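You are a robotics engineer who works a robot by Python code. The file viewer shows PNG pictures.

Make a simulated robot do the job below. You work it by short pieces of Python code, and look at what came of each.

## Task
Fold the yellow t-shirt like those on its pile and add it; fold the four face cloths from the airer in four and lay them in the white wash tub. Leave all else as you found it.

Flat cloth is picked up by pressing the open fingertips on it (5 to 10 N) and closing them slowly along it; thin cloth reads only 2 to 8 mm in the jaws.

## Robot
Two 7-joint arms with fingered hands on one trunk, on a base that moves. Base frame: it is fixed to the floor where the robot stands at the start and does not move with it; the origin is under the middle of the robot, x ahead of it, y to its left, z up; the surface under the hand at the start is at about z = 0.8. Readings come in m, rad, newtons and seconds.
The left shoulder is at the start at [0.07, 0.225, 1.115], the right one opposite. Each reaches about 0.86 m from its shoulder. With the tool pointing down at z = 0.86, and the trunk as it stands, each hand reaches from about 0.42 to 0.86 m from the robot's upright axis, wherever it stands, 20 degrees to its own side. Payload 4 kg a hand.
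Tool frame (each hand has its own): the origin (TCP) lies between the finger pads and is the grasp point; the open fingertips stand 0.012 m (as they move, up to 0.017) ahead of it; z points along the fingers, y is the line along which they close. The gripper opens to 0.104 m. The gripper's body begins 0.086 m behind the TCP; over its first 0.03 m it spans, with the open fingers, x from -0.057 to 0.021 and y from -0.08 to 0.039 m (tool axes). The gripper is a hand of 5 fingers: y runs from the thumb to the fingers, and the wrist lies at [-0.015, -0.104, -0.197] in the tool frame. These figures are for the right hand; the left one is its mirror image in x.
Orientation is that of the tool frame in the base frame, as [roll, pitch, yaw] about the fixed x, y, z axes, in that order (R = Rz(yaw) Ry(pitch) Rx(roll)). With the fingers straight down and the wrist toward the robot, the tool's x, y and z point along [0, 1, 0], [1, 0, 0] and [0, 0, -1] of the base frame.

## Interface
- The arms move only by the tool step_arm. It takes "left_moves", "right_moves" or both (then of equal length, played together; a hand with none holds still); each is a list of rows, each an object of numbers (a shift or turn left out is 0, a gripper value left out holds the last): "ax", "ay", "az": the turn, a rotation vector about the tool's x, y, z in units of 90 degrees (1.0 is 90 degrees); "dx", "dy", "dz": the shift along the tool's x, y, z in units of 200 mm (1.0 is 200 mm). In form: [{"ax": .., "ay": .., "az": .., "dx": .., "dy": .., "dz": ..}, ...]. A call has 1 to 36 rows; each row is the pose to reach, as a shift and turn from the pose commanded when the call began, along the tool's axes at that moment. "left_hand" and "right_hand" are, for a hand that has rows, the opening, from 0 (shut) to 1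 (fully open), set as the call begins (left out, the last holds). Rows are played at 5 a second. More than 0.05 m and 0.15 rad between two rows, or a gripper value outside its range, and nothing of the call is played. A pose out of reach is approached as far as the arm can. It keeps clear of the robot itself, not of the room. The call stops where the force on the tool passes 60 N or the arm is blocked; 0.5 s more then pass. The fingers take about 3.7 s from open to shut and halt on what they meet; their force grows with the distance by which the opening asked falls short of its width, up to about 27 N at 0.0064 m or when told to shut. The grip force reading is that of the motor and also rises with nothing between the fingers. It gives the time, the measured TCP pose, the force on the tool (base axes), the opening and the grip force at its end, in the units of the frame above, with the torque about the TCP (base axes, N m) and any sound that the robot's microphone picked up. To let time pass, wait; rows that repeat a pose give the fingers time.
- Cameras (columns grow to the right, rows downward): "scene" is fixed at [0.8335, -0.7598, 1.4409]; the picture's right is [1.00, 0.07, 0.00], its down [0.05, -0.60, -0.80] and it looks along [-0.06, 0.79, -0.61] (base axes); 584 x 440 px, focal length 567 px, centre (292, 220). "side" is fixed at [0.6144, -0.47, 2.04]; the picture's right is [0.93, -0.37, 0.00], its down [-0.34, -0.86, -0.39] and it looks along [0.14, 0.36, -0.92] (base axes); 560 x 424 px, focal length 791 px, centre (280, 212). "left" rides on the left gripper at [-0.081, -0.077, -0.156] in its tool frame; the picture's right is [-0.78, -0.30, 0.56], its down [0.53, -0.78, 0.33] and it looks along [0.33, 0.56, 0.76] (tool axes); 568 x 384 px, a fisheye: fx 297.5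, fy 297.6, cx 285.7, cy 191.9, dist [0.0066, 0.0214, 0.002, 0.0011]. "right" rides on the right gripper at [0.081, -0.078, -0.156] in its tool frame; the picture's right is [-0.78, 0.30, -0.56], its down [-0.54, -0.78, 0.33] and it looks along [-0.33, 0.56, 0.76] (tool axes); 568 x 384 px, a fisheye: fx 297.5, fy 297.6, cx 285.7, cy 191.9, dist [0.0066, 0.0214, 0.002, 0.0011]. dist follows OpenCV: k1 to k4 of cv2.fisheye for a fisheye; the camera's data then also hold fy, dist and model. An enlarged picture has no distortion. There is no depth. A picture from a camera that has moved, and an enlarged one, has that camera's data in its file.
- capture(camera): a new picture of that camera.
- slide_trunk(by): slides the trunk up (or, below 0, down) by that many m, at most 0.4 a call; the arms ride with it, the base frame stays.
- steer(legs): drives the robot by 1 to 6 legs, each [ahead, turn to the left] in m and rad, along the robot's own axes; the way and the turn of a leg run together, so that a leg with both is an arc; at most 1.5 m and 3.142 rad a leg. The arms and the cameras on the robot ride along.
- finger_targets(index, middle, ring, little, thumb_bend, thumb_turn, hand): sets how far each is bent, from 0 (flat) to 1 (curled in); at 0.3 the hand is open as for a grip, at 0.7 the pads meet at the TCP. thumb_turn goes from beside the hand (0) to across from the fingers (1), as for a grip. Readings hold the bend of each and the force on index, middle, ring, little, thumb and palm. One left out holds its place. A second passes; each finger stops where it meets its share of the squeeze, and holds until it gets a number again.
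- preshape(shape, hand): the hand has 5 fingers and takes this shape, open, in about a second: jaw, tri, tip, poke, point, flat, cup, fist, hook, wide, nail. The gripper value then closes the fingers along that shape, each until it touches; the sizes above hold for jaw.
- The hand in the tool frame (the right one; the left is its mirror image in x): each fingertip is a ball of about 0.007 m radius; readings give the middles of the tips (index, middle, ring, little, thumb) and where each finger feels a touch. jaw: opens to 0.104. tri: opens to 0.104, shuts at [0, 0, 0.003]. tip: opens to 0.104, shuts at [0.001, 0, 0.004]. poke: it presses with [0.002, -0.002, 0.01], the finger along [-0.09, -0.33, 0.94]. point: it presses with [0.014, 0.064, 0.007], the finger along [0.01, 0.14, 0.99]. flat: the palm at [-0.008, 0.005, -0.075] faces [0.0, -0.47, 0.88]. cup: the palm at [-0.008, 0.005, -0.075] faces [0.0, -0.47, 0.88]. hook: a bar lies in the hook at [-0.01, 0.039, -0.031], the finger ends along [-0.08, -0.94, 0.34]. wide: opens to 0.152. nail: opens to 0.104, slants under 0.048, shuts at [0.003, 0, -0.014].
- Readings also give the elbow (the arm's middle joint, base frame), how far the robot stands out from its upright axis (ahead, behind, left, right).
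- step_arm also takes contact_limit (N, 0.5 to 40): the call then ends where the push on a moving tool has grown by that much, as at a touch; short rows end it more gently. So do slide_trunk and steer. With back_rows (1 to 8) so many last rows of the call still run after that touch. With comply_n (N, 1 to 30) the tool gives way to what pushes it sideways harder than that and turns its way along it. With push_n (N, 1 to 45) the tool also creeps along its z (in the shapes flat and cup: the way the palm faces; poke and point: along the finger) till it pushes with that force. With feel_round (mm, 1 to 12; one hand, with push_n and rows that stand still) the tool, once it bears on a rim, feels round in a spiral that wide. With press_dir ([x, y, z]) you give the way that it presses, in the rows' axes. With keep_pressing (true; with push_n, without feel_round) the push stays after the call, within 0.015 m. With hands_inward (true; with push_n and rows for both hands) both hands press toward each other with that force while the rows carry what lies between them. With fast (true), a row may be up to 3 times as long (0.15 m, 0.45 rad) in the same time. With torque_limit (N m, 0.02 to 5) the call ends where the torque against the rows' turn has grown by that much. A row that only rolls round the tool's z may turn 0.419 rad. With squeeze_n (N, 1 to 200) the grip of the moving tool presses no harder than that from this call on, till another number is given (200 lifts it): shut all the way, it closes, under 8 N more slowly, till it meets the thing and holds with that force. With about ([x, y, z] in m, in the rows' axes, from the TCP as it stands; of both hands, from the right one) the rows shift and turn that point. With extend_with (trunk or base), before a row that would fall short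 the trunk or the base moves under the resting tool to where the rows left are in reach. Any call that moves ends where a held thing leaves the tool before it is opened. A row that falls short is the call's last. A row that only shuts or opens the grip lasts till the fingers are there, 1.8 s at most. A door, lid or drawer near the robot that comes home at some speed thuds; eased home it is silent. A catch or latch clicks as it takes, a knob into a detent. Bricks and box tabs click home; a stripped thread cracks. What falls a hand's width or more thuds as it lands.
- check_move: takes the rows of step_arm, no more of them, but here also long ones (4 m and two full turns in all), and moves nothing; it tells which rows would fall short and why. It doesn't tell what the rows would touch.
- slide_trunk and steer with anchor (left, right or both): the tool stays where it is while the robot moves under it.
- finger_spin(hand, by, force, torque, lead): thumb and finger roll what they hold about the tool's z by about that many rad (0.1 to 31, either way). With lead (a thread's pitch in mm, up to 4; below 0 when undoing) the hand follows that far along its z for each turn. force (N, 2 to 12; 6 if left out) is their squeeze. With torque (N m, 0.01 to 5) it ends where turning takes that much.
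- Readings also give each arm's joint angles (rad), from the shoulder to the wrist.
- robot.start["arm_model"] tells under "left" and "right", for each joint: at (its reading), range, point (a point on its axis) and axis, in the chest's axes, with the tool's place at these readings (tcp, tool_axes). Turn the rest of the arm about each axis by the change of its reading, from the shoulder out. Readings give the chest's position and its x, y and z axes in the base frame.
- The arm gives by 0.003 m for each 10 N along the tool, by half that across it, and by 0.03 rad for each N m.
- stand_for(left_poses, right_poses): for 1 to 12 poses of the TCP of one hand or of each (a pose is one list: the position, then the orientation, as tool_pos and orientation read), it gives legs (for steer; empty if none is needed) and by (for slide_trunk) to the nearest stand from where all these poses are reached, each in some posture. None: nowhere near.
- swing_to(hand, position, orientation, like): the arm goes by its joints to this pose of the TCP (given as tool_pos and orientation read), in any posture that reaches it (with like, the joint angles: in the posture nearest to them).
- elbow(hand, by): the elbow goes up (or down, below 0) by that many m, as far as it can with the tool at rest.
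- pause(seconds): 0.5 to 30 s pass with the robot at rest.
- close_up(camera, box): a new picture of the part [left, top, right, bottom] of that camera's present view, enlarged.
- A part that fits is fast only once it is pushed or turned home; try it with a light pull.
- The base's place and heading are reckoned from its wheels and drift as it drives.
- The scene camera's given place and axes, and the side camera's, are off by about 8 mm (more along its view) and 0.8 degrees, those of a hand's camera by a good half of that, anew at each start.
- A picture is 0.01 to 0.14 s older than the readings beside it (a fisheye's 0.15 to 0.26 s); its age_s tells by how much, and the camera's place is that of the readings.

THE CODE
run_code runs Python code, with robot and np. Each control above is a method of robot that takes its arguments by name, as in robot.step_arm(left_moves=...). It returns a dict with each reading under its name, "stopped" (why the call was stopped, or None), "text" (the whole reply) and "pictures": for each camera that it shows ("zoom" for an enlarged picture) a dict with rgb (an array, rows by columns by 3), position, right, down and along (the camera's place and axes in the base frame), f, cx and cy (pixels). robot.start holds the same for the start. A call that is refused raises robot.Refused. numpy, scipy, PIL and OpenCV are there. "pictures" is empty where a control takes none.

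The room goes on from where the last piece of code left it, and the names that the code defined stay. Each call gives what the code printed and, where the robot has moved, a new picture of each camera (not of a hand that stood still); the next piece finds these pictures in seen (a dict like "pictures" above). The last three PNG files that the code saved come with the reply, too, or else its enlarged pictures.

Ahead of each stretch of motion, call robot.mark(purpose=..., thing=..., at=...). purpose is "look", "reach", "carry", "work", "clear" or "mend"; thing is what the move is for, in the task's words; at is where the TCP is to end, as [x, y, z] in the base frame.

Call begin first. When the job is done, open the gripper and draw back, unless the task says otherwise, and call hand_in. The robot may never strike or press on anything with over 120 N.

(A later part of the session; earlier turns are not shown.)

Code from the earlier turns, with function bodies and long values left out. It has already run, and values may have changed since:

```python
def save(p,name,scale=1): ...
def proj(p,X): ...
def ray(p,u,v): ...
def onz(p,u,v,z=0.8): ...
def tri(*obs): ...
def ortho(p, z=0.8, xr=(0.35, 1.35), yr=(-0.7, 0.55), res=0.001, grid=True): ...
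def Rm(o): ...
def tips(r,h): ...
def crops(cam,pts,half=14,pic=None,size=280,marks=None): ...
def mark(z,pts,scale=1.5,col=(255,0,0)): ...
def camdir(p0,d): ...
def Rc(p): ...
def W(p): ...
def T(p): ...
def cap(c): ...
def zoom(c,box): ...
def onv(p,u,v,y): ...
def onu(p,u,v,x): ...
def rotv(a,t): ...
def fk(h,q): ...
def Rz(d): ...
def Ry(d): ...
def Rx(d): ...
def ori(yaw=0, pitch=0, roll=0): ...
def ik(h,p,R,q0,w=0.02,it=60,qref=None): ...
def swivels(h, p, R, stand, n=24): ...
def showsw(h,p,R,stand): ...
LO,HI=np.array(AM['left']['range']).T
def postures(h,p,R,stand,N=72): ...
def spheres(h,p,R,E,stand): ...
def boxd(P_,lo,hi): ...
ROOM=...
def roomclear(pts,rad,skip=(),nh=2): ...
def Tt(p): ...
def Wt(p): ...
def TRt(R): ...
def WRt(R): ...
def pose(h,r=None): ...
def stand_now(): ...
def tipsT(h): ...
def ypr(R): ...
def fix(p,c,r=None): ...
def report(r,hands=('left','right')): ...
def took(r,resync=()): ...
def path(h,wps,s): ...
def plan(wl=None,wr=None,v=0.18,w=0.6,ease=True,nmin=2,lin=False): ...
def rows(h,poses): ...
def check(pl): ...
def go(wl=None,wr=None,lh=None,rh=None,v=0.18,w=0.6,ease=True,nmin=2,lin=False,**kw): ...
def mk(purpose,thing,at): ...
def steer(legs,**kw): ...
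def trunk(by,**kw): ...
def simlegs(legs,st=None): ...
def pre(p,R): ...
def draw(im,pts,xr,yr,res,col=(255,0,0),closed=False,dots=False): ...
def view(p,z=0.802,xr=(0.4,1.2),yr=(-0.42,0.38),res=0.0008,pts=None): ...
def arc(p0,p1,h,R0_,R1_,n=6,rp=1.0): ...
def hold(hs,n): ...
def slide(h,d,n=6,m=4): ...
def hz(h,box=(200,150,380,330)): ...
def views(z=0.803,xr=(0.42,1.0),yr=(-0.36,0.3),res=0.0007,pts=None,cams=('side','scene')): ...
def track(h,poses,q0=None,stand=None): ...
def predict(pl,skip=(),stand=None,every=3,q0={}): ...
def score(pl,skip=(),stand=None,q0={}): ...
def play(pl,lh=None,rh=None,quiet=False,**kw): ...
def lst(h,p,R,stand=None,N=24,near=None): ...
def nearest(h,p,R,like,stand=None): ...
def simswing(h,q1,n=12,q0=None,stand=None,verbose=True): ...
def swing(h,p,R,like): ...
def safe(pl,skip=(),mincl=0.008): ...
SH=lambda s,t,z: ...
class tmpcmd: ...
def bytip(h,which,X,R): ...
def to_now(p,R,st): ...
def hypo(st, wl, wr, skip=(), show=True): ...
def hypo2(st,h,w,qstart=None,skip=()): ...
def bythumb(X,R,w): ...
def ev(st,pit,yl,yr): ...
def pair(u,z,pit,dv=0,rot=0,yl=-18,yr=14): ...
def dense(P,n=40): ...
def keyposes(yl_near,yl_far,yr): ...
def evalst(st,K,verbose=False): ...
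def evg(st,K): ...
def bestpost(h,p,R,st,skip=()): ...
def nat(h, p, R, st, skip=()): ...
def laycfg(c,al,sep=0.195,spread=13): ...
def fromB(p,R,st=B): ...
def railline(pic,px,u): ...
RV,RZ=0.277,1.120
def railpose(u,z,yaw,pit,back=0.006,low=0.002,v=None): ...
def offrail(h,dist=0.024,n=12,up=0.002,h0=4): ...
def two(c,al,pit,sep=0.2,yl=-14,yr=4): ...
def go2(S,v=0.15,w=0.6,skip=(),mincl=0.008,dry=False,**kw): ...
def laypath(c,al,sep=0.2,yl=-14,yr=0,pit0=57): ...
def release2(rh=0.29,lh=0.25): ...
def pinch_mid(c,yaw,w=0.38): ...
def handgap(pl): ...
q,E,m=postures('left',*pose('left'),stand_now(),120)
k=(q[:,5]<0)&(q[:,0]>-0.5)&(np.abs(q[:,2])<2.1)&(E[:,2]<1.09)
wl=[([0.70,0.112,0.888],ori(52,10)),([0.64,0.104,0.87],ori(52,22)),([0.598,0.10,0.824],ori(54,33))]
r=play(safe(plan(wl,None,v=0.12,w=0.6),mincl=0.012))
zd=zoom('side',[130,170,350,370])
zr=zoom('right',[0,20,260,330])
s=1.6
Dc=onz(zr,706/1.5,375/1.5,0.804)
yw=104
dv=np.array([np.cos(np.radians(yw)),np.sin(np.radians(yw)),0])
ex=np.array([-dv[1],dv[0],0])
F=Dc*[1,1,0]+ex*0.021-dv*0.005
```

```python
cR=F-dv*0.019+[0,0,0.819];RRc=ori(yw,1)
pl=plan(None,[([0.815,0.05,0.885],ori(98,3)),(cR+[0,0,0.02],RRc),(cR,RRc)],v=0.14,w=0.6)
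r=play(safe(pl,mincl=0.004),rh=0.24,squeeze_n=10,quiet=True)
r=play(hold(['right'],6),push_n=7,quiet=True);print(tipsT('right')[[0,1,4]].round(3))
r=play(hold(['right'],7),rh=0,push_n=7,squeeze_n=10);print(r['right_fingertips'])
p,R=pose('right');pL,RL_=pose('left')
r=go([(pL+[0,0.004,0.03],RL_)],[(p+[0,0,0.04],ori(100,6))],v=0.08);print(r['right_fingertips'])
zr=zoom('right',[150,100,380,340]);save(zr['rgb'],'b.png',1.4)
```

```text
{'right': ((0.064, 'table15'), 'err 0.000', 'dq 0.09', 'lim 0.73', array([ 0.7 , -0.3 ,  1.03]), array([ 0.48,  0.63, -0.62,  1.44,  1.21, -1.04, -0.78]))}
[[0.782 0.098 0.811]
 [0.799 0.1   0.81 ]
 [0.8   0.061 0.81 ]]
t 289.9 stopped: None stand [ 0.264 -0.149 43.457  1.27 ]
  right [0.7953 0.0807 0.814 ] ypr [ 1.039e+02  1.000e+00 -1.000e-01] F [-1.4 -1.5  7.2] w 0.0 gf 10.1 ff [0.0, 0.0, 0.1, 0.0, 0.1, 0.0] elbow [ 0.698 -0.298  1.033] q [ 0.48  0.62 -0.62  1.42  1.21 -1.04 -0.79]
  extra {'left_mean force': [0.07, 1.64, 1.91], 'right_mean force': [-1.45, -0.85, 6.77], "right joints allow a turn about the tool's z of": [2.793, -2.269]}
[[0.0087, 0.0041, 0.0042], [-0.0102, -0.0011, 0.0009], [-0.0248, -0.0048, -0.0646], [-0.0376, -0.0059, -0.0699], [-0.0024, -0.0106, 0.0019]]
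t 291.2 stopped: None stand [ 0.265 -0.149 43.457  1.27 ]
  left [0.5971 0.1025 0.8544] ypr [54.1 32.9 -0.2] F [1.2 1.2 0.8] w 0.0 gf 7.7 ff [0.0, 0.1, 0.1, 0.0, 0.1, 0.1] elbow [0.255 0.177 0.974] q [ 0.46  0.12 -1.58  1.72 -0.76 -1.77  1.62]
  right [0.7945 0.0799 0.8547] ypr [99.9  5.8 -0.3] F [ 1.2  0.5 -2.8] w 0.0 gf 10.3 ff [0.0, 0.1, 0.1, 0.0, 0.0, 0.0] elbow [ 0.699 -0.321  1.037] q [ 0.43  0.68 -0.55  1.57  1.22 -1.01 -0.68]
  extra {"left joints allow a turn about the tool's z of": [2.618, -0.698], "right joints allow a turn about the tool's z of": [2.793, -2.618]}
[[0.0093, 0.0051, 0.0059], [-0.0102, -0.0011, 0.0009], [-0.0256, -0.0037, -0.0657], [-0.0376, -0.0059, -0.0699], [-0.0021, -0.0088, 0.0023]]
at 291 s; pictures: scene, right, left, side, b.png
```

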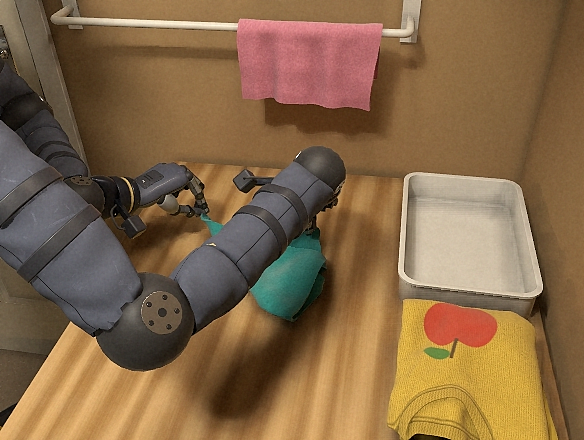

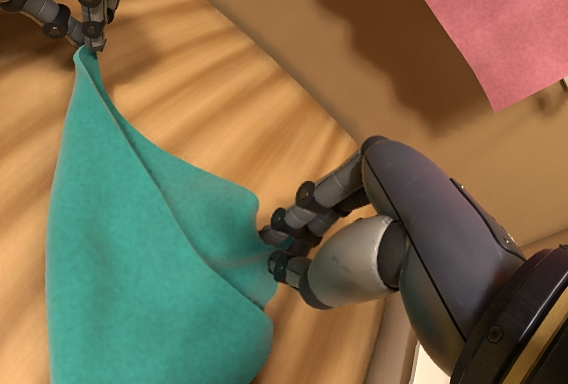

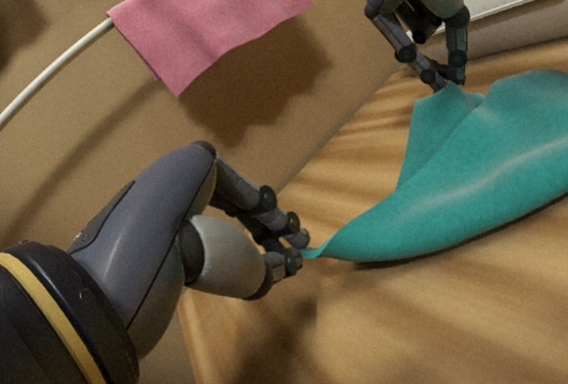

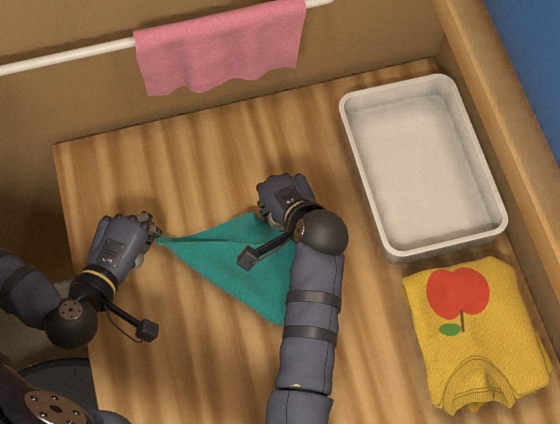

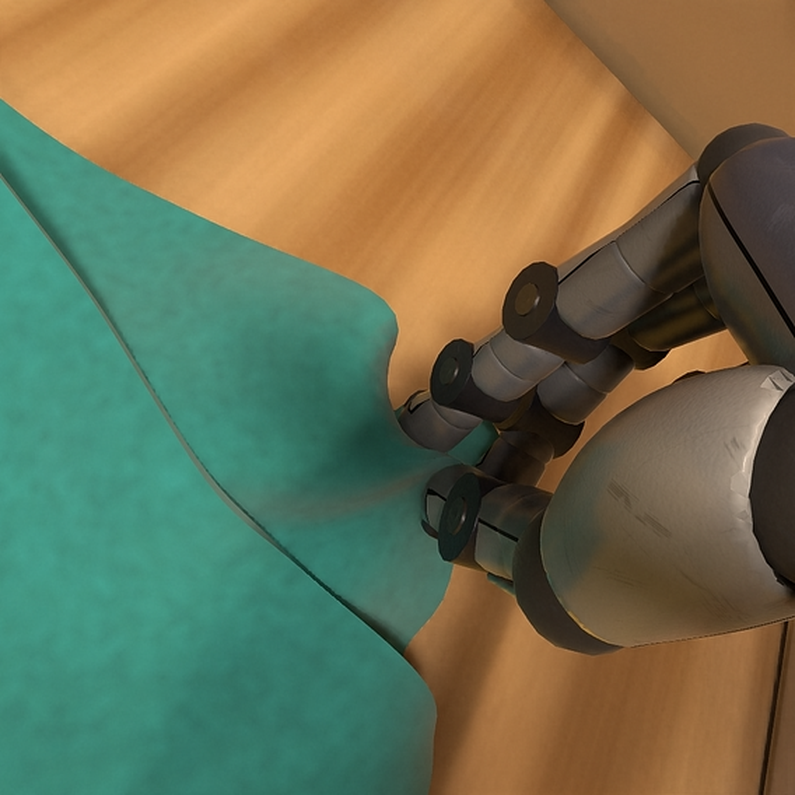

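```python
def pk(c,psi,z,pit,a,b,sep=0.09):
    l=Rz(psi)@np.array([0,1,0]);c=np.array([c[0],c[1],z])
    return (c+l*sep/2,ori(psi-a,pit)),(c-l*sep/2,ori(psi+b,pit))
def tubposes(v,psi,a,b,dz=0):
    n=Rz(psi)@np.array([1,0,0]);S=np.array([1.068,v,0])
    return [pk(S+n*0.045,psi,1.0,32,a,b),pk(S+n*0.05,psi,0.935+dz,32,a,b),pk(S,psi,0.875+dz,24,a,b),pk(S-n*0.048,psi,0.84+dz,14,a,b)]
def natc(h,p,R,st,skip=()):
    q,E,m=postures(h,p,R,st,72)
    k=(q[:,1]>-0.25)&(q[:,3]>0.55)&(E[:,2]<st[3])&(np.abs(q[:,2])<1.7)&(q[:,1]<0.9)
    if not k.any(): return None
    q,E,m=q[k],E[k],m[k];i=np.argmax(np.minimum(m,0.4)-1.0*np.abs(q[:,1]-0.1)-0.1*np.abs(q[:,2]))
    return round(m[i],2),roomclear(*spheres(h,np.array(p),R,E[i],st),skip=skip),E[i].round(2),q[i].round(1)
res=[]
for u in(0.32,0.35,0.38,0.41):
  for v in(-0.13,-0.10,-0.07):
    if np.hypot(0.495-u,-0.33-v)<0.285: continue
    for hd in(0,8,16,24):
      for zc in(1.27,1.22):
        st=(u,v,hd,zc);w=9;why=''
        for P in(tubposes(0.044,8,30,35),tubposes(0.185,10,20,45)):
            for k in(1,3):
                for h,(p,R) in zip(('left','right'),P[k]):
                    n_=natc(h,p,R,st,skip=('tub','pink','back'))
                    s_=-1 if n_ is None else min(n_[0],n_[1][0]*6)
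                    if s_<w: w=s_;why=(h,k,n_[1] if n_ else None)
        res.append((round(w,2),st,why))
res.sort(key=lambda t:-t[0])
for x in res[:14]: print(x)
```

```text
(-0.16, (0.35, -0.07, 16, 1.22), ('left', 1, (-0.027, 'rail4')))
(-1, (0.32, -0.1, 0, 1.27), ('right', 1, None))
(-1, (0.32, -0.1, 0, 1.22), ('right', 1, None))
(-1, (0.32, -0.1, 8, 1.27), ('right', 1, None))
(-1, (0.32, -0.1, 8, 1.22), ('right', 1, None))
(-1, (0.32, -0.1, 16, 1.27), ('left', 1, None))
(-1, (0.32, -0.1, 16, 1.22), ('left', 1, None))
(-1, (0.32, -0.1, 24, 1.27), ('left', 1, None))
(-1, (0.32, -0.1, 24, 1.22), ('left', 1, None))
(-1, (0.32, -0.07, 0, 1.27), ('right', 1, None))
(-1, (0.32, -0.07, 0, 1.22), ('right', 1, None))
(-1, (0.32, -0.07, 8, 1.27), ('right', 1, None))
(-1, (0.32, -0.07, 8, 1.22), ('right', 1, None))
(-1, (0.32, -0.07, 16, 1.27), ('left', 1, None))
at 291 s; pictures: none, as the robot has not moved
```

```python
import inspect
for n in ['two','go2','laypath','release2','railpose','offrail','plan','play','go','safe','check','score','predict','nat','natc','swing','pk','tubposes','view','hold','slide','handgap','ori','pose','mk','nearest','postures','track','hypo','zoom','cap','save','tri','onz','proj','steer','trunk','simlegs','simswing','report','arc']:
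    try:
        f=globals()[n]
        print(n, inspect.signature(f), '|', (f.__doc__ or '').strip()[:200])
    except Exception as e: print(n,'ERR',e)
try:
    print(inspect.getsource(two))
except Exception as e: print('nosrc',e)
print(ROOM)
a=cap('scene'); b=cap('side')
save(a['rgb'],'a.png',2); save(b['rgb'],'b.png',2)
```

```text
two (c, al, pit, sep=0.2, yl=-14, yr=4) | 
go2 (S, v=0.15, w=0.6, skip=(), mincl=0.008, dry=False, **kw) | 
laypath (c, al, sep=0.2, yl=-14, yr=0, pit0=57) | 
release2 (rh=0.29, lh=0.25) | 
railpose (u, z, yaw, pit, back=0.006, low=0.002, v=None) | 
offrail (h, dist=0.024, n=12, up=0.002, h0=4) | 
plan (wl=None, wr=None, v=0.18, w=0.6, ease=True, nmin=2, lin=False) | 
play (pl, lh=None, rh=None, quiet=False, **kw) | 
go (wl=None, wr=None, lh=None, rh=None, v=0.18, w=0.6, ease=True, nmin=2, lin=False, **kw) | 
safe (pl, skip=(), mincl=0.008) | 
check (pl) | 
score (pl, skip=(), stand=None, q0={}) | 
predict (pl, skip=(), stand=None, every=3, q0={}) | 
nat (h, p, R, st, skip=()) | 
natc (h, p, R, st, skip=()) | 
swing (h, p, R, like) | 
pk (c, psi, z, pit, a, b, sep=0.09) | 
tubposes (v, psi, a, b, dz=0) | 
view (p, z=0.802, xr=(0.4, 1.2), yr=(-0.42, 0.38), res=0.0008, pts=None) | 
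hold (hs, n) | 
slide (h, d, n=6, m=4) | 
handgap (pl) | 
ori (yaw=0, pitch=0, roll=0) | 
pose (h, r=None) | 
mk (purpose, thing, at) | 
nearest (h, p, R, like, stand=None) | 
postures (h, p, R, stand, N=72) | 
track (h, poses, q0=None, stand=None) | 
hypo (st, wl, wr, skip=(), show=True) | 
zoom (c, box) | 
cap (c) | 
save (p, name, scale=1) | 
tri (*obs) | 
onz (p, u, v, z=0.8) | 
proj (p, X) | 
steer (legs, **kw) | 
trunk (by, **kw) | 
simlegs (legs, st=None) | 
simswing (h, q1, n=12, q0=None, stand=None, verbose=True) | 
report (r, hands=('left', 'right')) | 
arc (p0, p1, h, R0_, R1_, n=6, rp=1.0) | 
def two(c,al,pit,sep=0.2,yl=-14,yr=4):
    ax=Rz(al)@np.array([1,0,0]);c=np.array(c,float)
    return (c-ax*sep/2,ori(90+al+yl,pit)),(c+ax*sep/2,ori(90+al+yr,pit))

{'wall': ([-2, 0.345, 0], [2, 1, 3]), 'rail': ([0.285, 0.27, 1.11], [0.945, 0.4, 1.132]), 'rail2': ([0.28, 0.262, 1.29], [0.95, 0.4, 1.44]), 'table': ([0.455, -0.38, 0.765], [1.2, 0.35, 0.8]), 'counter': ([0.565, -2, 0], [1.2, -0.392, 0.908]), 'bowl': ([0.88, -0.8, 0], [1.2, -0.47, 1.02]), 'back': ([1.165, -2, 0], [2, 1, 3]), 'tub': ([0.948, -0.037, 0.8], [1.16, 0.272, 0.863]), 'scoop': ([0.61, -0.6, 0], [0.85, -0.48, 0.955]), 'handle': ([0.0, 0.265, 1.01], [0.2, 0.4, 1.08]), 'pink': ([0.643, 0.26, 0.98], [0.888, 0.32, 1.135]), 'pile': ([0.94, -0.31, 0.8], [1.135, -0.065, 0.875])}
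at 291 s; pictures: a.png, b.png
```

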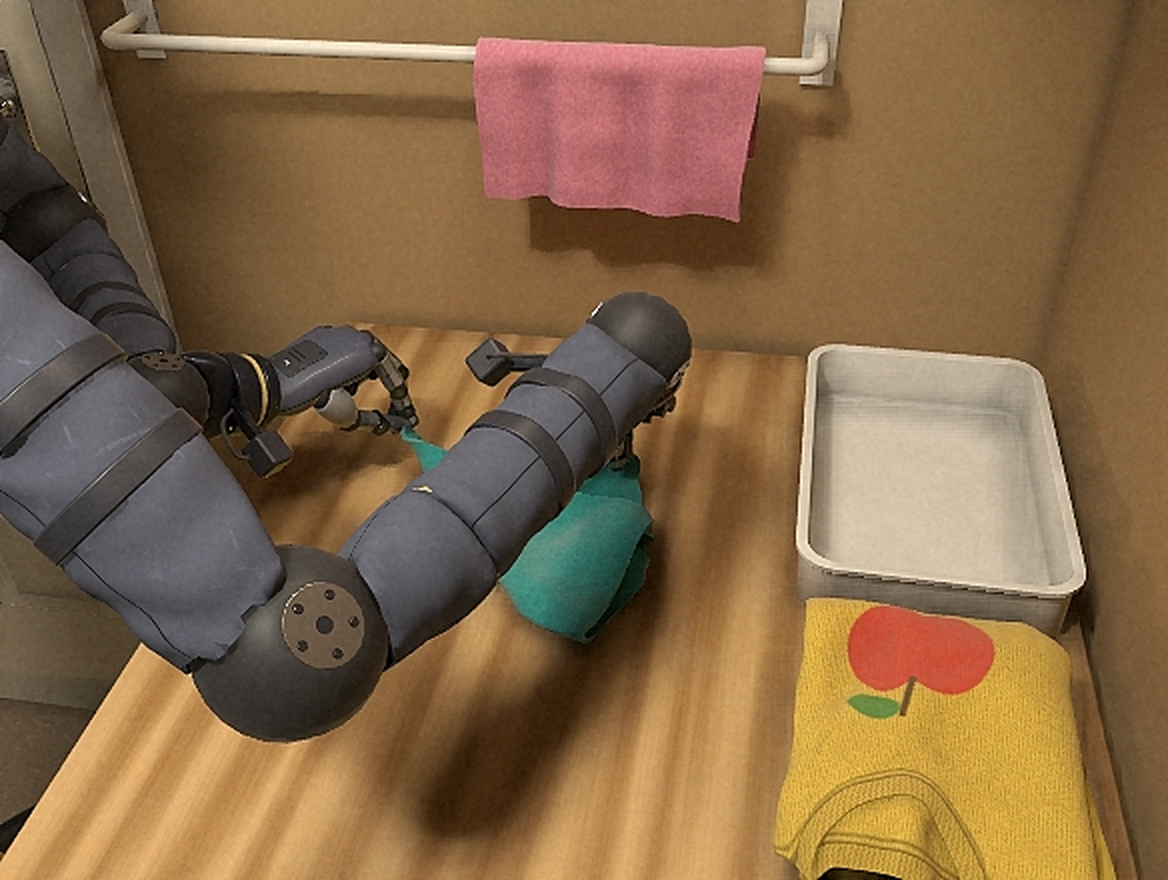

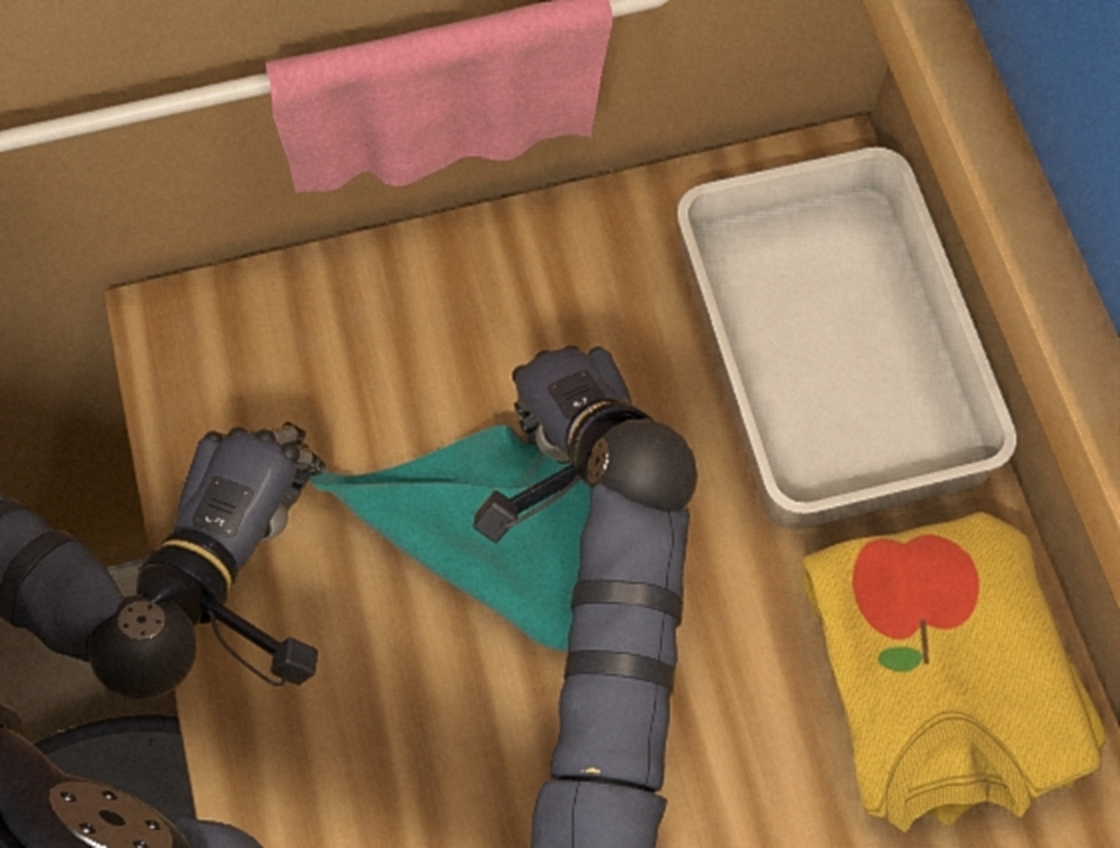

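```python
print(RV, RZ if 'RZ' in globals() else None)
a=cap('left'); b=cap('right')
save(a['rgb'],'a.png',2); save(b['rgb'],'b.png',2)
```

```text
0.277 1.12
at 291 s; pictures: a.png, b.png
```

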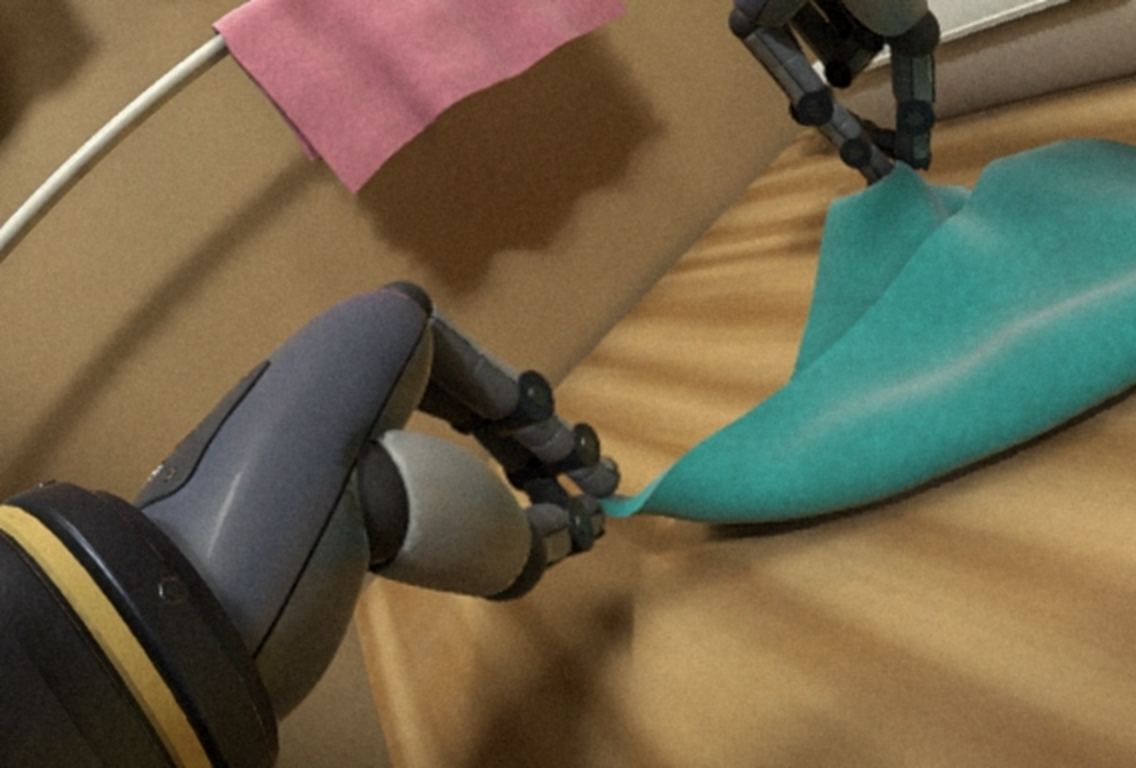

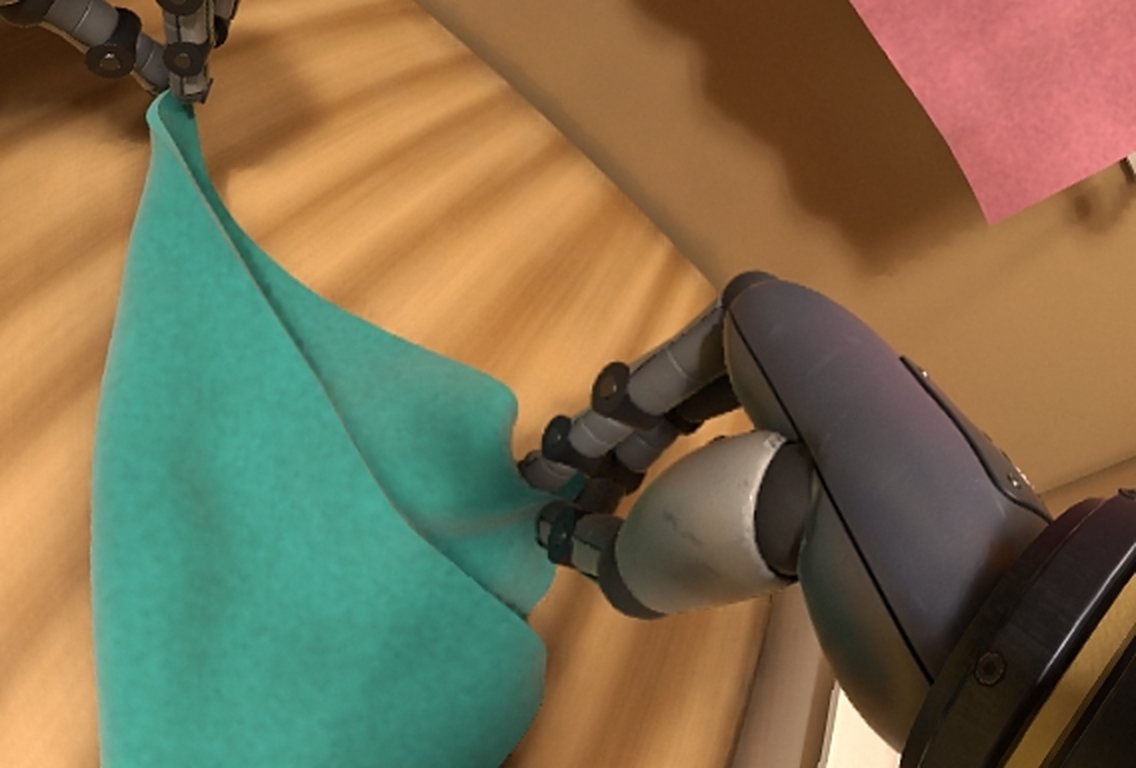

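```python
print(LO.round(2),HI.round(2))
pL,RL_=pose('left');pR,RR_=pose('right')
def mix(c,al,sep,yL,pL_,yR,pR_):
    ax=Rz(al)@np.array([1,0,0]);c=np.array(c,float)
    return (c-ax*sep/2,ori(yL,pL_)),(c+ax*sep/2,ori(yR,pR_))
S=[mix((0.705,0.065,0.94),-22,0.203,46,42,84,22),mix((0.715,0.03,1.03),-42,0.207,34,52,60,42),two((0.72,0.015,1.085),-52,55,0.21,-12,6)]
go2(S,v=0.12,w=0.5,dry=True)
```

```text
[-1.15 -0.4  -2.57  0.03 -2.86 -2.01 -3.  ] [2.97 2.57 2.57 2.51 2.86 2.01 3.  ]
rows 16 camgap 0.104 sep 0.198..0.210
left 2 [0.602 0.103 0.892] elbow [0.26 0.19 0.98] q [ 0.51  0.14 -1.6   1.81 -0.79 -1.79  1.56] err 0.0 0.0 (0.044, 'handle5')
left 5 [0.613 0.103 0.949] elbow [0.27 0.21 1.  ] q [ 0.6   0.17 -1.63  1.94 -0.83 -1.78  1.47] err 0.0 0.0 (0.032, 'handle5')
left 8 [0.627 0.101 0.998] elbow [0.28 0.24 1.01] q [ 0.68  0.19 -1.64  2.03 -0.83 -1.71  1.42] err 0.0 0.0 (0.029, 'handle5')
left 11 [0.642 0.099 1.044] elbow [0.29 0.26 1.03] q [ 0.77  0.22 -1.62  2.11 -0.8  -1.63  1.38] err 0.0 0.0 (0.008, 'rail4')
left 14 [0.654 0.098 1.082] elbow [0.29 0.28 1.05] q [ 0.85  0.25 -1.58  2.17 -0.72 -1.54  1.35] err 0.0 0.0 (-0.012, 'rail4')
left 15 [0.655 0.098 1.085] elbow [0.29 0.28 1.06] q [ 0.85  0.25 -1.58  2.18 -0.72 -1.53  1.35] err 0.0 0.0 (-0.014, 'rail4')
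right 2 [0.798 0.058 0.892] elbow [ 0.69 -0.37  1.04] q [ 0.3   0.78 -0.43  1.74  1.25 -0.9  -0.58] err 0.0 0.0 (0.084, 'counter5')
right 5 [0.799 0.021 0.949] elbow [ 0.66 -0.44  1.06] q [ 0.    0.91 -0.19  1.99  1.22 -0.66 -0.38] err 0.0 0.0 (0.062, 'scoop5')
right 8 [ 0.795 -0.017  0.998] elbow [ 0.6  -0.48  1.05] q [-0.34  0.82  0.13  2.22  0.94 -0.52 -0.12] err 0.0 0.0 (0.044, 'scoop5')
right 11 [ 0.79  -0.047  1.044] elbow [ 0.5  -0.47  1.01] q [-0.48  0.53  0.32  2.4   0.69 -0.51 -0.04] err 0.0 0.0 (0.064, 'counter5')
right 14 [ 0.785 -0.067  1.082] elbow [ 0.43 -0.43  0.98] q [-0.51  0.26  0.35  2.5   0.5  -0.43 -0.05] err 0.005 0.01 (0.086, 'counter7')
right 15 [ 0.785 -0.068  1.085] elbow [ 0.43 -0.42  0.98] q [-0.51  0.24  0.35  2.5   0.48 -0.41 -0.05] err 0.007 0.02 (0.088, 'counter7')
right hand would fall short: row 15, 16 (row 15: joint 4 at its end (1 is at the shoulder); short by 0.006 m and 0.035 rad; the last pose is in reach with the trunk moved by 0.05 m; with extend_with the robot looks for a place from which the rows are in reach)
at 291 s; pictures: scene, side
```

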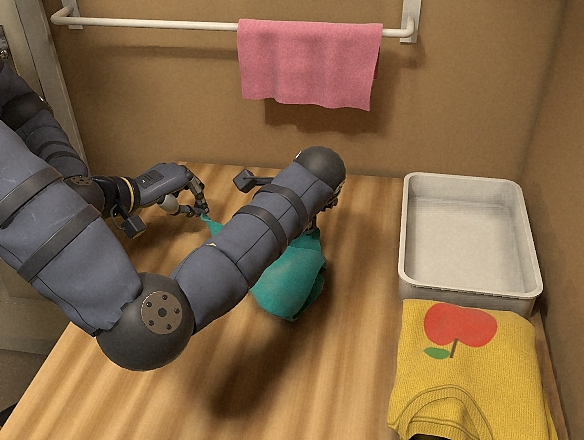

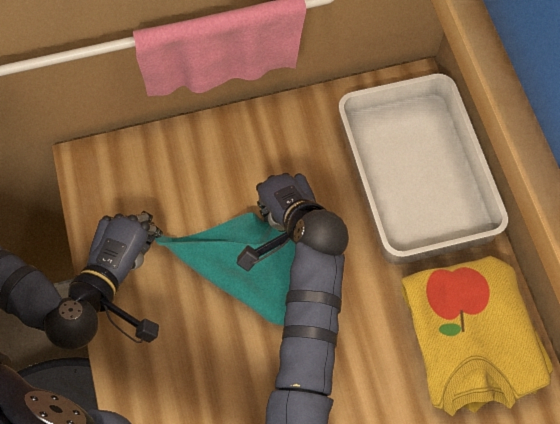

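```python
for c,al,yL,pL2,yR,pR2 in [((0.75,0.04,1.075),-45,42,68,50,55),((0.76,0.02,1.075),-45,42,68,50,55),((0.74,0.03,1.075),-40,45,72,56,58),((0.76,0.03,1.075),-45,40,62,50,52)]:
    S=[mix((0.715,0.07,0.94),-20,0.203,50,46,84,22),mix((np.array(c)*0.7+np.array([0.696,0.091,0.855])*0.3)+[0,0,0.015],al+10,0.207,yL+3,pL2-8,yR+14,pR2-14),mix(c,al,0.21,yL,pL2,yR,pR2)]
    pl=plan([a for a,b in S],[b for a,b in S],v=0.12,w=0.5)
    print(c,al,handgap(pl));print(score(pl))
    print(robot.check_move(left_moves=rows('left',pl['left']),right_moves=rows('right',pl['right']))['text'].split('\n')[0])
```

```text
(0.75, 0.04, 1.075) -45 0.03
{'left': ((0.018, 'rail4'), 'err 0.000', 'dq 0.03', 'lim 0.18', array([0.33, 0.23, 1.04]), array([ 0.82,  0.09, -1.66,  1.87, -1.04, -1.73,  1.45])), 'right': ((0.024, 'scoop5'), 'err 0.000', 'dq 0.10', 'lim 0.16', array([ 0.5 , -0.42,  0.98]), array([-0.36,  0.39,  0.3 ,  2.35,  0.6 , -0.43, -0.07]))}
every row is in reach
(0.76, 0.02, 1.075) -45 0.03
{'left': ((0.032, 'rail4'), 'err 0.000', 'dq 0.03', 'lim 0.18', array([0.34, 0.22, 1.04]), array([ 0.81,  0.02, -1.67,  1.82, -1.05, -1.74,  1.44])), 'right': ((0.03, 'scoop5'), 'err 0.000', 'dq 0.10', 'lim 0.18', array([ 0.5 , -0.44,  0.99]), array([-0.41,  0.44,  0.36,  2.33,  0.71, -0.39, -0.11]))}
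every row is in reach
(0.74, 0.03, 1.075) -40 0.04
{'left': ((0.032, 'rail4'), 'err 0.000', 'dq 0.05', 'lim 0.13', array([0.33, 0.22, 1.04]), array([ 0.79,  0.04, -1.72,  1.83, -1.15, -1.83,  1.42])), 'right': ((0.033, 'scoop5'), 'err 0.000', 'dq 0.10', 'lim 0.22', array([ 0.51, -0.45,  1.  ]), array([-0.43,  0.51,  0.31,  2.3 ,  0.96, -0.27, -0.31]))}
every row is in reach
(0.76, 0.03, 1.075) -45 0.032
{'left': ((0.023, 'rail4'), 'err 0.000', 'dq 0.04', 'lim 0.18', array([0.33, 0.23, 1.04]), array([ 0.82,  0.07, -1.61,  1.9 , -0.93, -1.7 ,  1.4 ])), 'right': ((0.026, 'scoop5'), 'err 0.000', 'dq 0.11', 'lim 0.16', array([ 0.51, -0.43,  0.99]), array([-0.36,  0.46,  0.34,  2.35,  0.61, -0.49, -0.  ]))}
every row is in reach
at 291 s; pictures: scene, side
```

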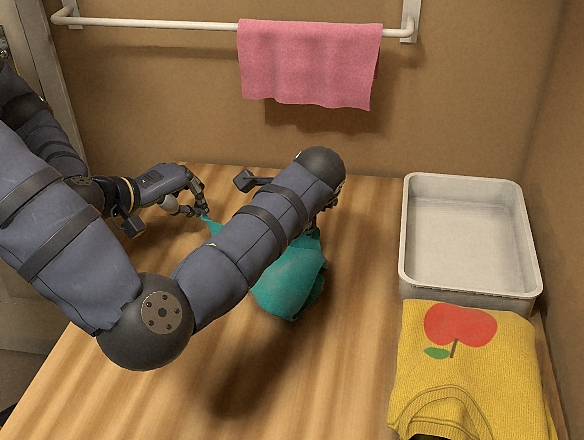

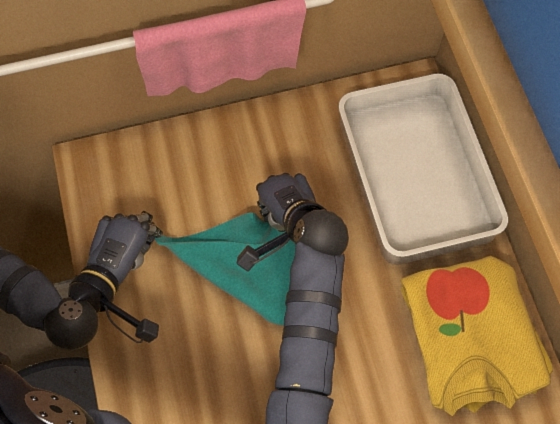

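```python
c,al,yL,pL2,yR,pR2=(0.735,0.022,1.075),-42,44,71,54,58
S=[mix((0.712,0.068,0.93),-18,0.203,50,46,84,24),mix((0.724,0.042,1.0),-30,0.206,47,60,68,42)]
mk('mend','teal face cloth',(0.81,-0.05,1.075))
r=go2(S,v=0.12,w=0.5)
```

```text
rows 10 camgap 0.121 sep 0.198..0.206
{'left': ((0.053, 'handle5'), 'err 0.000', 'dq 0.04', 'lim 0.15', array([0.3 , 0.2 , 1.01]), array([ 0.66,  0.07, -1.72,  1.82, -1.07, -1.85,  1.48])), 'right': ((0.036, 'scoop5'), 'err 0.000', 'dq 0.12', 'lim 0.38', array([ 0.59, -0.47,  1.04]), array([-0.34,  0.78,  0.12,  2.14,  1.11, -0.37, -0.33]))}
t 293.6 stopped: None stand [ 0.265 -0.149 43.457  1.27 ]
  left [0.6345 0.0925 1.    ] ypr [47.  60.4  0.1] F [-0.2  0.9  1.4] w 0.0 gf 7.8 ff [0.1, 0.0, 0.1, 0.0, 0.1, 0.0] elbow [0.269 0.174 0.978] q [ 0.49  0.08 -1.57  1.82 -1.23 -1.69  1.4 ]
  right [ 0.8137 -0.0093  0.9996] ypr [68.1 41.9 -0.2] F [ 2.3 -1.6 -2.5] w 0.0 gf 10.5 ff [0.1, 0.0, 0.0, 0.0, 0.1, 0.1] elbow [ 0.588 -0.472  1.042] q [-0.34  0.77  0.13  2.14  1.11 -0.37 -0.34]
  extra {"left joints allow a turn about the tool's z of": [3.84, -0.524], "right joints allow a turn about the tool's z of": [0.873, -0.175]}
at 294 s; pictures: scene, right, left, side
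```

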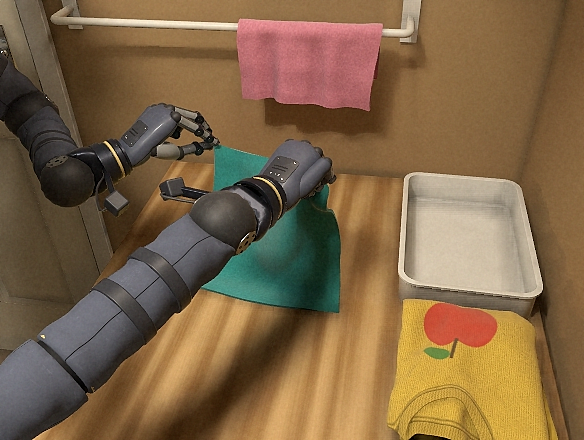

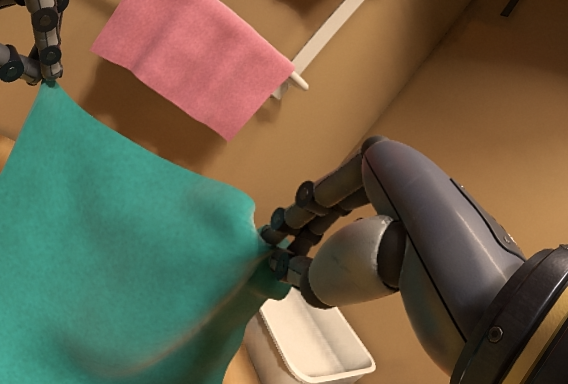

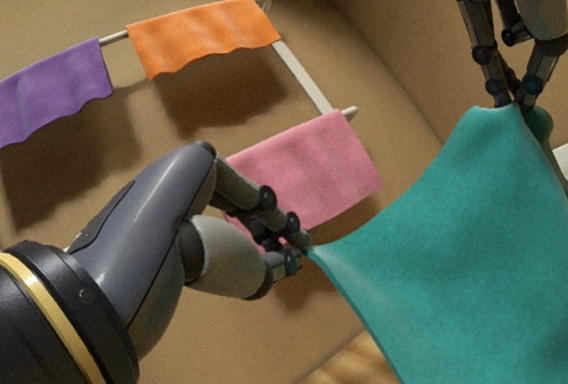

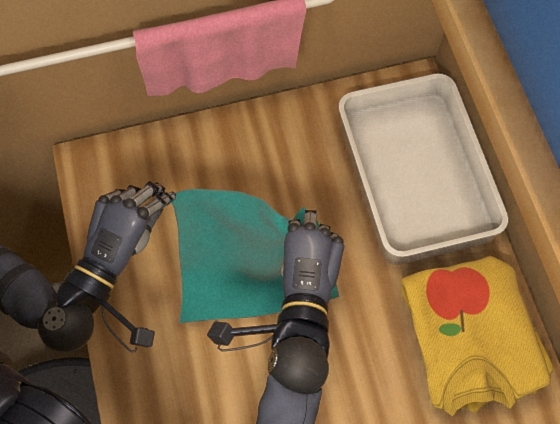

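```python
s=seen['side'];c_=seen['scene']
print(onz(s,182,322,0.804),onz(s,339,297,0.804))
print(onz(c_,200,289,0.804),onz(c_,339,312,0.804))
z=zoom('side',[150,160,370,340]);save(z['rgb'],'a.png',2)
z2=zoom('scene',[170,120,370,330]);save(z2['rgb'],'b.png',2)
```

```text
[ 0.59027097 -0.10731498  0.804     ] [ 0.84022249 -0.16233017  0.804     ]
[ 0.63791563 -0.11752528  0.804     ] [ 0.86000106 -0.15112446  0.804     ]
at 295 s; pictures: a.png, b.png
```

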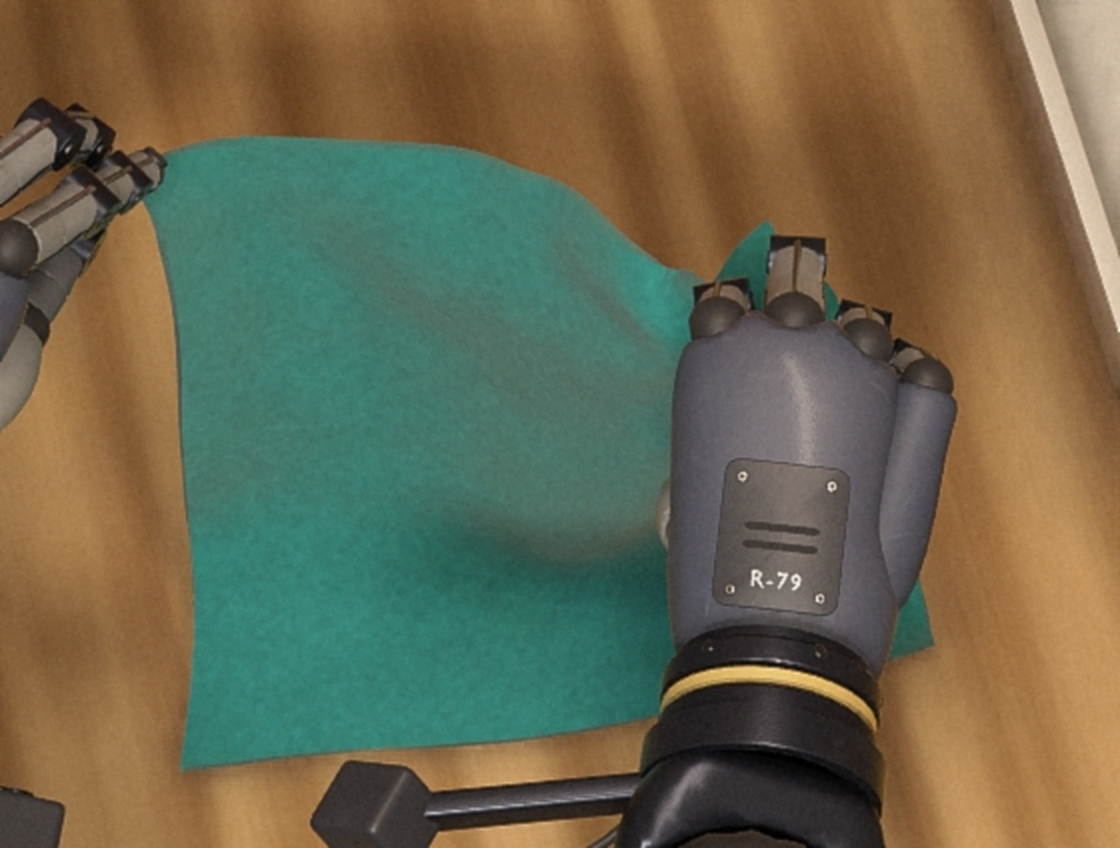

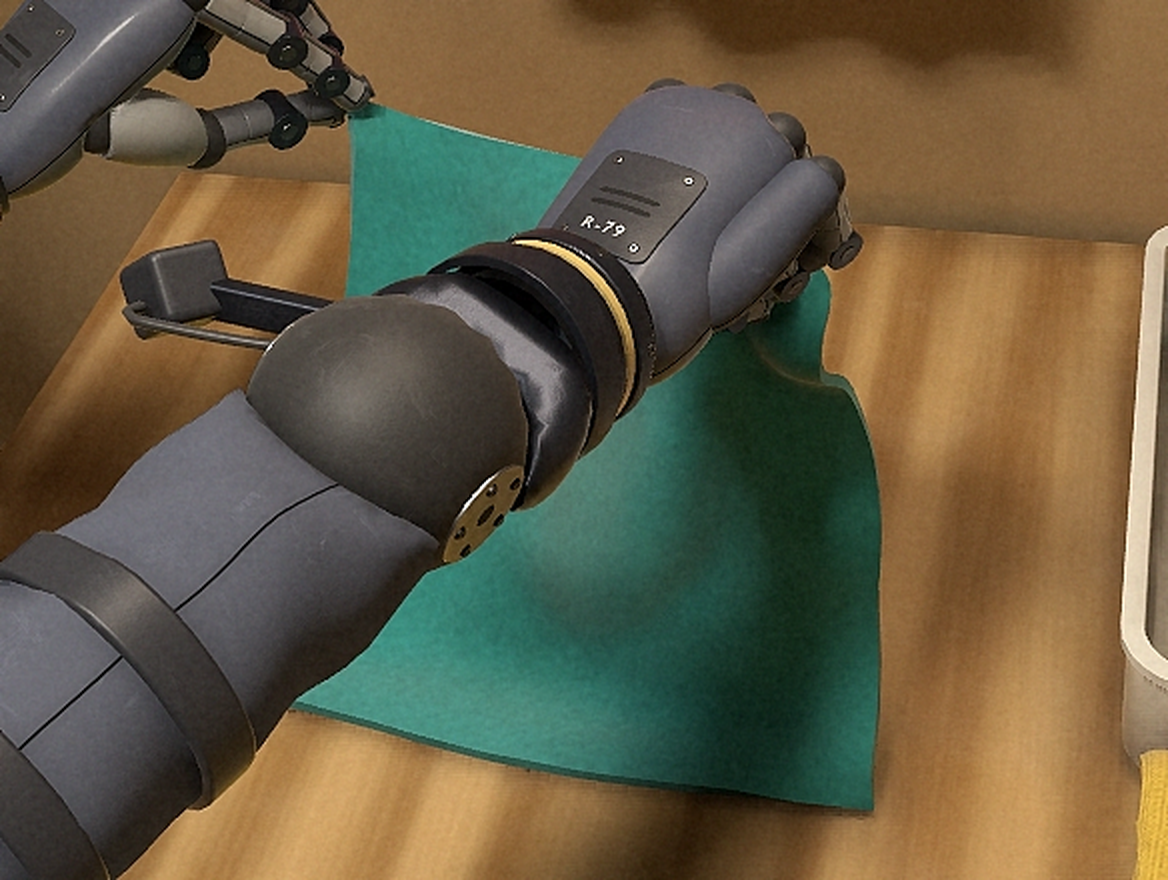

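```python
print(tri((z,933/2,645/2),(z2,872/2,808/2)))
print(onz(z,183/2,770/2,0.804),onz(z,933/2,645/2,0.804),onz(z2,872/2,808/2,0.804),onz(z2,295/2,707/2,0.804),onz(z2,560/2,772/2,0.804))
print(tipsT('left').round(3),tipsT('right').round(3))
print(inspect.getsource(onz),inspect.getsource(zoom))
```

```text
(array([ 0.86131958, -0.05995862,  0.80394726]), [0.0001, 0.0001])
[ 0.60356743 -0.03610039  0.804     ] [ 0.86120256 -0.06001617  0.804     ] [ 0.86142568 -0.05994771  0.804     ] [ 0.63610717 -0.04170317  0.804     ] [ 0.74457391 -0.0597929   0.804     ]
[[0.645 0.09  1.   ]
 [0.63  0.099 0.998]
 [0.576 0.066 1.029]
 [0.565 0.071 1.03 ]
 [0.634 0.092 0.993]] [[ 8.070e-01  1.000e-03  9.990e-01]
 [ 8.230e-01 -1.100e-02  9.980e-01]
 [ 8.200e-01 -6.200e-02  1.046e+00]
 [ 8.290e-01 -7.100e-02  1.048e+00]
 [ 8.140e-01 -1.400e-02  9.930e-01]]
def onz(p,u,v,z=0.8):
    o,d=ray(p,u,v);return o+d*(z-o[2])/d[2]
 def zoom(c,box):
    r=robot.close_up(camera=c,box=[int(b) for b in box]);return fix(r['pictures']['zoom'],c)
at 295 s; pictures: none, as the robot has not moved
```

```python
st=stand_now()
for p in [(0.607,-0.03,0.822),(0.60,0.02,0.822),(0.61,0.06,0.822)]:
  for yaw in (20,35,50,65):
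    print(p,yaw,[(pit,(lambda o:None if o is None else (o[0],o[1],o[3][1]))(natc('left',np.array(p),ori(yaw,pit),st,skip=('table',)))) for pit in (15,30,45)])
for p in [(0.84,-0.04,0.822)]:
  for yaw in (55,70,85):
    print(p,yaw,[(pit,(lambda o:None if o is None else (o[0],o[1],o[3][1]))(natc('right',np.array(p),ori(yaw,pit),st,skip=('table',)))) for pit in (15,30,45)])
```

```text
(0.607, -0.03, 0.822) 20 [(15, (np.float64(0.49), (0.089, 'handle5'), np.float64(0.1))), (30, (np.float64(0.49), (0.142, 'handle4'), np.float64(0.1))), (45, (np.float64(0.5), (0.153, 'handle3'), np.float64(0.1)))]
(0.607, -0.03, 0.822) 35 [(15, (np.float64(0.38), (0.109, 'handle4'), np.float64(-0.0))), (30, (np.float64(0.4), (0.123, 'handle4'), np.float64(-0.0))), (45, (np.float64(0.39), (0.141, 'handle4'), np.float64(-0.0)))]
(0.607, -0.03, 0.822) 50 [(15, (np.float64(0.26), (0.138, 'handle3'), np.float64(-0.1))), (30, (np.float64(0.25), (0.154, 'handle3'), np.float64(-0.2))), (45, (np.float64(0.22), (0.158, 'counter16'), np.float64(-0.2)))]
(0.607, -0.03, 0.822) 65 [(15, None), (30, None), (45, None)]
(0.6, 0.02, 0.822) 20 [(15, (np.float64(0.5), (0.132, 'handle4'), np.float64(0.1))), (30, (np.float64(0.51), (0.158, 'handle3'), np.float64(0.1))), (45, (np.float64(0.51), (0.166, 'handle3'), np.float64(0.1)))]
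(0.6, 0.02, 0.822) 35 [(15, (np.float64(0.5), (0.081, 'handle5'), np.float64(0.1))), (30, (np.float64(0.49), (0.127, 'handle4'), np.float64(0.1))), (45, (np.float64(0.5), (0.132, 'handle4'), np.float64(0.1)))]
(0.6, 0.02, 0.822) 50 [(15, (np.float64(0.36), (0.121, 'handle4'), np.float64(-0.0))), (30, (np.float64(0.37), (0.131, 'handle4'), np.float64(-0.0))), (45, (np.float64(0.35), (0.143, 'handle4'), np.float64(-0.1)))]
(0.6, 0.02, 0.822) 65 [(15, (np.float64(0.22), (0.153, 'handle3'), np.float64(-0.2))), (30, (np.float64(0.2), (0.164, 'handle3'), np.float64(-0.2))), (45, (np.float64(0.16), (0.17, 'handle3'), np.float64(-0.2)))]
(0.61, 0.06, 0.822) 20 [(15, (np.float64(0.5), (0.13, 'handle4'), np.float64(0.1))), (30, (np.float64(0.5), (0.156, 'handle3'), np.float64(0.1))), (45, (np.float64(0.51), (0.165, 'handle3'), np.float64(0.1)))]
(0.61, 0.06, 0.822) 35 [(15, (np.float64(0.5), (0.102, 'handle4'), np.float64(0.1))), (30, (np.float64(0.5), (0.135, 'handle4'), np.float64(0.1))), (45, (np.float64(0.49), (0.15, 'handle3'), np.float64(0.1)))]
(0.61, 0.06, 0.822) 50 [(15, (np.float64(0.41), (0.099, 'handle4'), np.float64(0.0))), (30, (np.float64(0.41), (0.099, 'handle4'), np.float64(0.0))), (45, (np.float64(0.41), (0.12, 'handle4'), np.float64(0.0)))]
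(0.61, 0.06, 0.822) 65 [(15, (np.float64(0.26), (0.136, 'handle4'), np.float64(-0.1))), (30, (np.float64(0.26), (0.147, 'handle3'), np.float64(-0.1))), (45, (np.float64(0.23), (0.152, 'handle3'), np.float64(-0.2)))]
(0.84, -0.04, 0.822) 55 [(15, (np.float64(0.53), (0.06, 'counter5'), np.float64(0.1))), (30, (np.float64(0.53), (0.053, 'counter7'), np.float64(0.1))), (45, (np.float64(0.48), (0.05, 'counter7'), np.float64(0.1)))]
(0.84, -0.04, 0.822) 70 [(15, (np.float64(0.48), (0.056, 'pile15'), np.float64(0.1))), (30, (np.float64(0.5), (0.06, 'counter6'), np.float64(0.1))), (45, (np.float64(0.53), (0.045, 'counter6'), np.float64(0.1)))]
(0.84, -0.04, 0.822) 85 [(15, (np.float64(0.5), (0.052, 'pile15'), np.float64(0.1))), (30, (np.float64(0.5), (0.052, 'pile15'), np.float64(0.1))), (45, (np.float64(0.5), (0.051, 'pile15'), np.float64(0.1)))]
at 295 s; pictures: none, as the robot has not moved
```

```python
S=[((np.array([0.643,0.150,0.935]),ori(50,52)),(np.array([0.850,0.070,0.935]),ori(72,38))),
   ((np.array([0.655,0.215,0.872]),ori(52,42)),(np.array([0.868,0.150,0.872]),ori(76,32)))]
mk('mend','teal face cloth',(0.868,0.15,0.872))
r=go2(S,v=0.11,w=0.5)
z=zoom('side',[150,120,390,320]);save(z['rgb'],'a.png',2)
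z2=zoom('scene',[160,140,400,330]);save(z2['rgb'],'b.png',2)
```

```text
rows 12 camgap 0.122 sep 0.207..0.224
{'left': ((0.021, 'handle5'), 'err 0.000', 'dq 0.05', 'lim 0.32', array([0.24, 0.21, 0.99]), array([ 0.5 ,  0.21, -1.36,  1.59, -0.85, -1.44,  1.61])), 'right': ((0.03, 'scoop5'), 'err 0.000', 'dq 0.09', 'lim 0.39', array([ 0.67, -0.3 ,  1.01]), array([ 0.36,  0.55, -0.46,  1.4 ,  1.3 , -0.43, -0.72]))}
t 297.6 stopped: None stand [ 0.265 -0.149 43.457  1.27 ]
  left [0.6555 0.2145 0.8722] ypr [51.9 42.3 -0.1] F [0.8 0.5 1.1] w 0.0 gf 7.9 ff [0.0, 0.0, 0.1, 0.1, 0.0, 0.0] elbow [0.244 0.209 0.986] q [ 0.5   0.21 -1.37  1.58 -0.86 -1.44  1.62]
  right [0.8683 0.1507 0.8716] ypr [76.  32.2 -0.2] F [-0.1 -2.6 -2.1] w 0.0 gf 9.8 ff [0.0, 0.0, 0.0, 0.1, 0.1, 0.0] elbow [ 0.668 -0.301  1.008] q [ 0.36  0.55 -0.45  1.4   1.31 -0.43 -0.74]
  extra {"left joints allow a turn about the tool's z of": [2.443, -0.873], "right joints allow a turn about the tool's z of": [0.873, -2.793]}
at 298 s; pictures: scene, right, left, side, a.png, b.png
```

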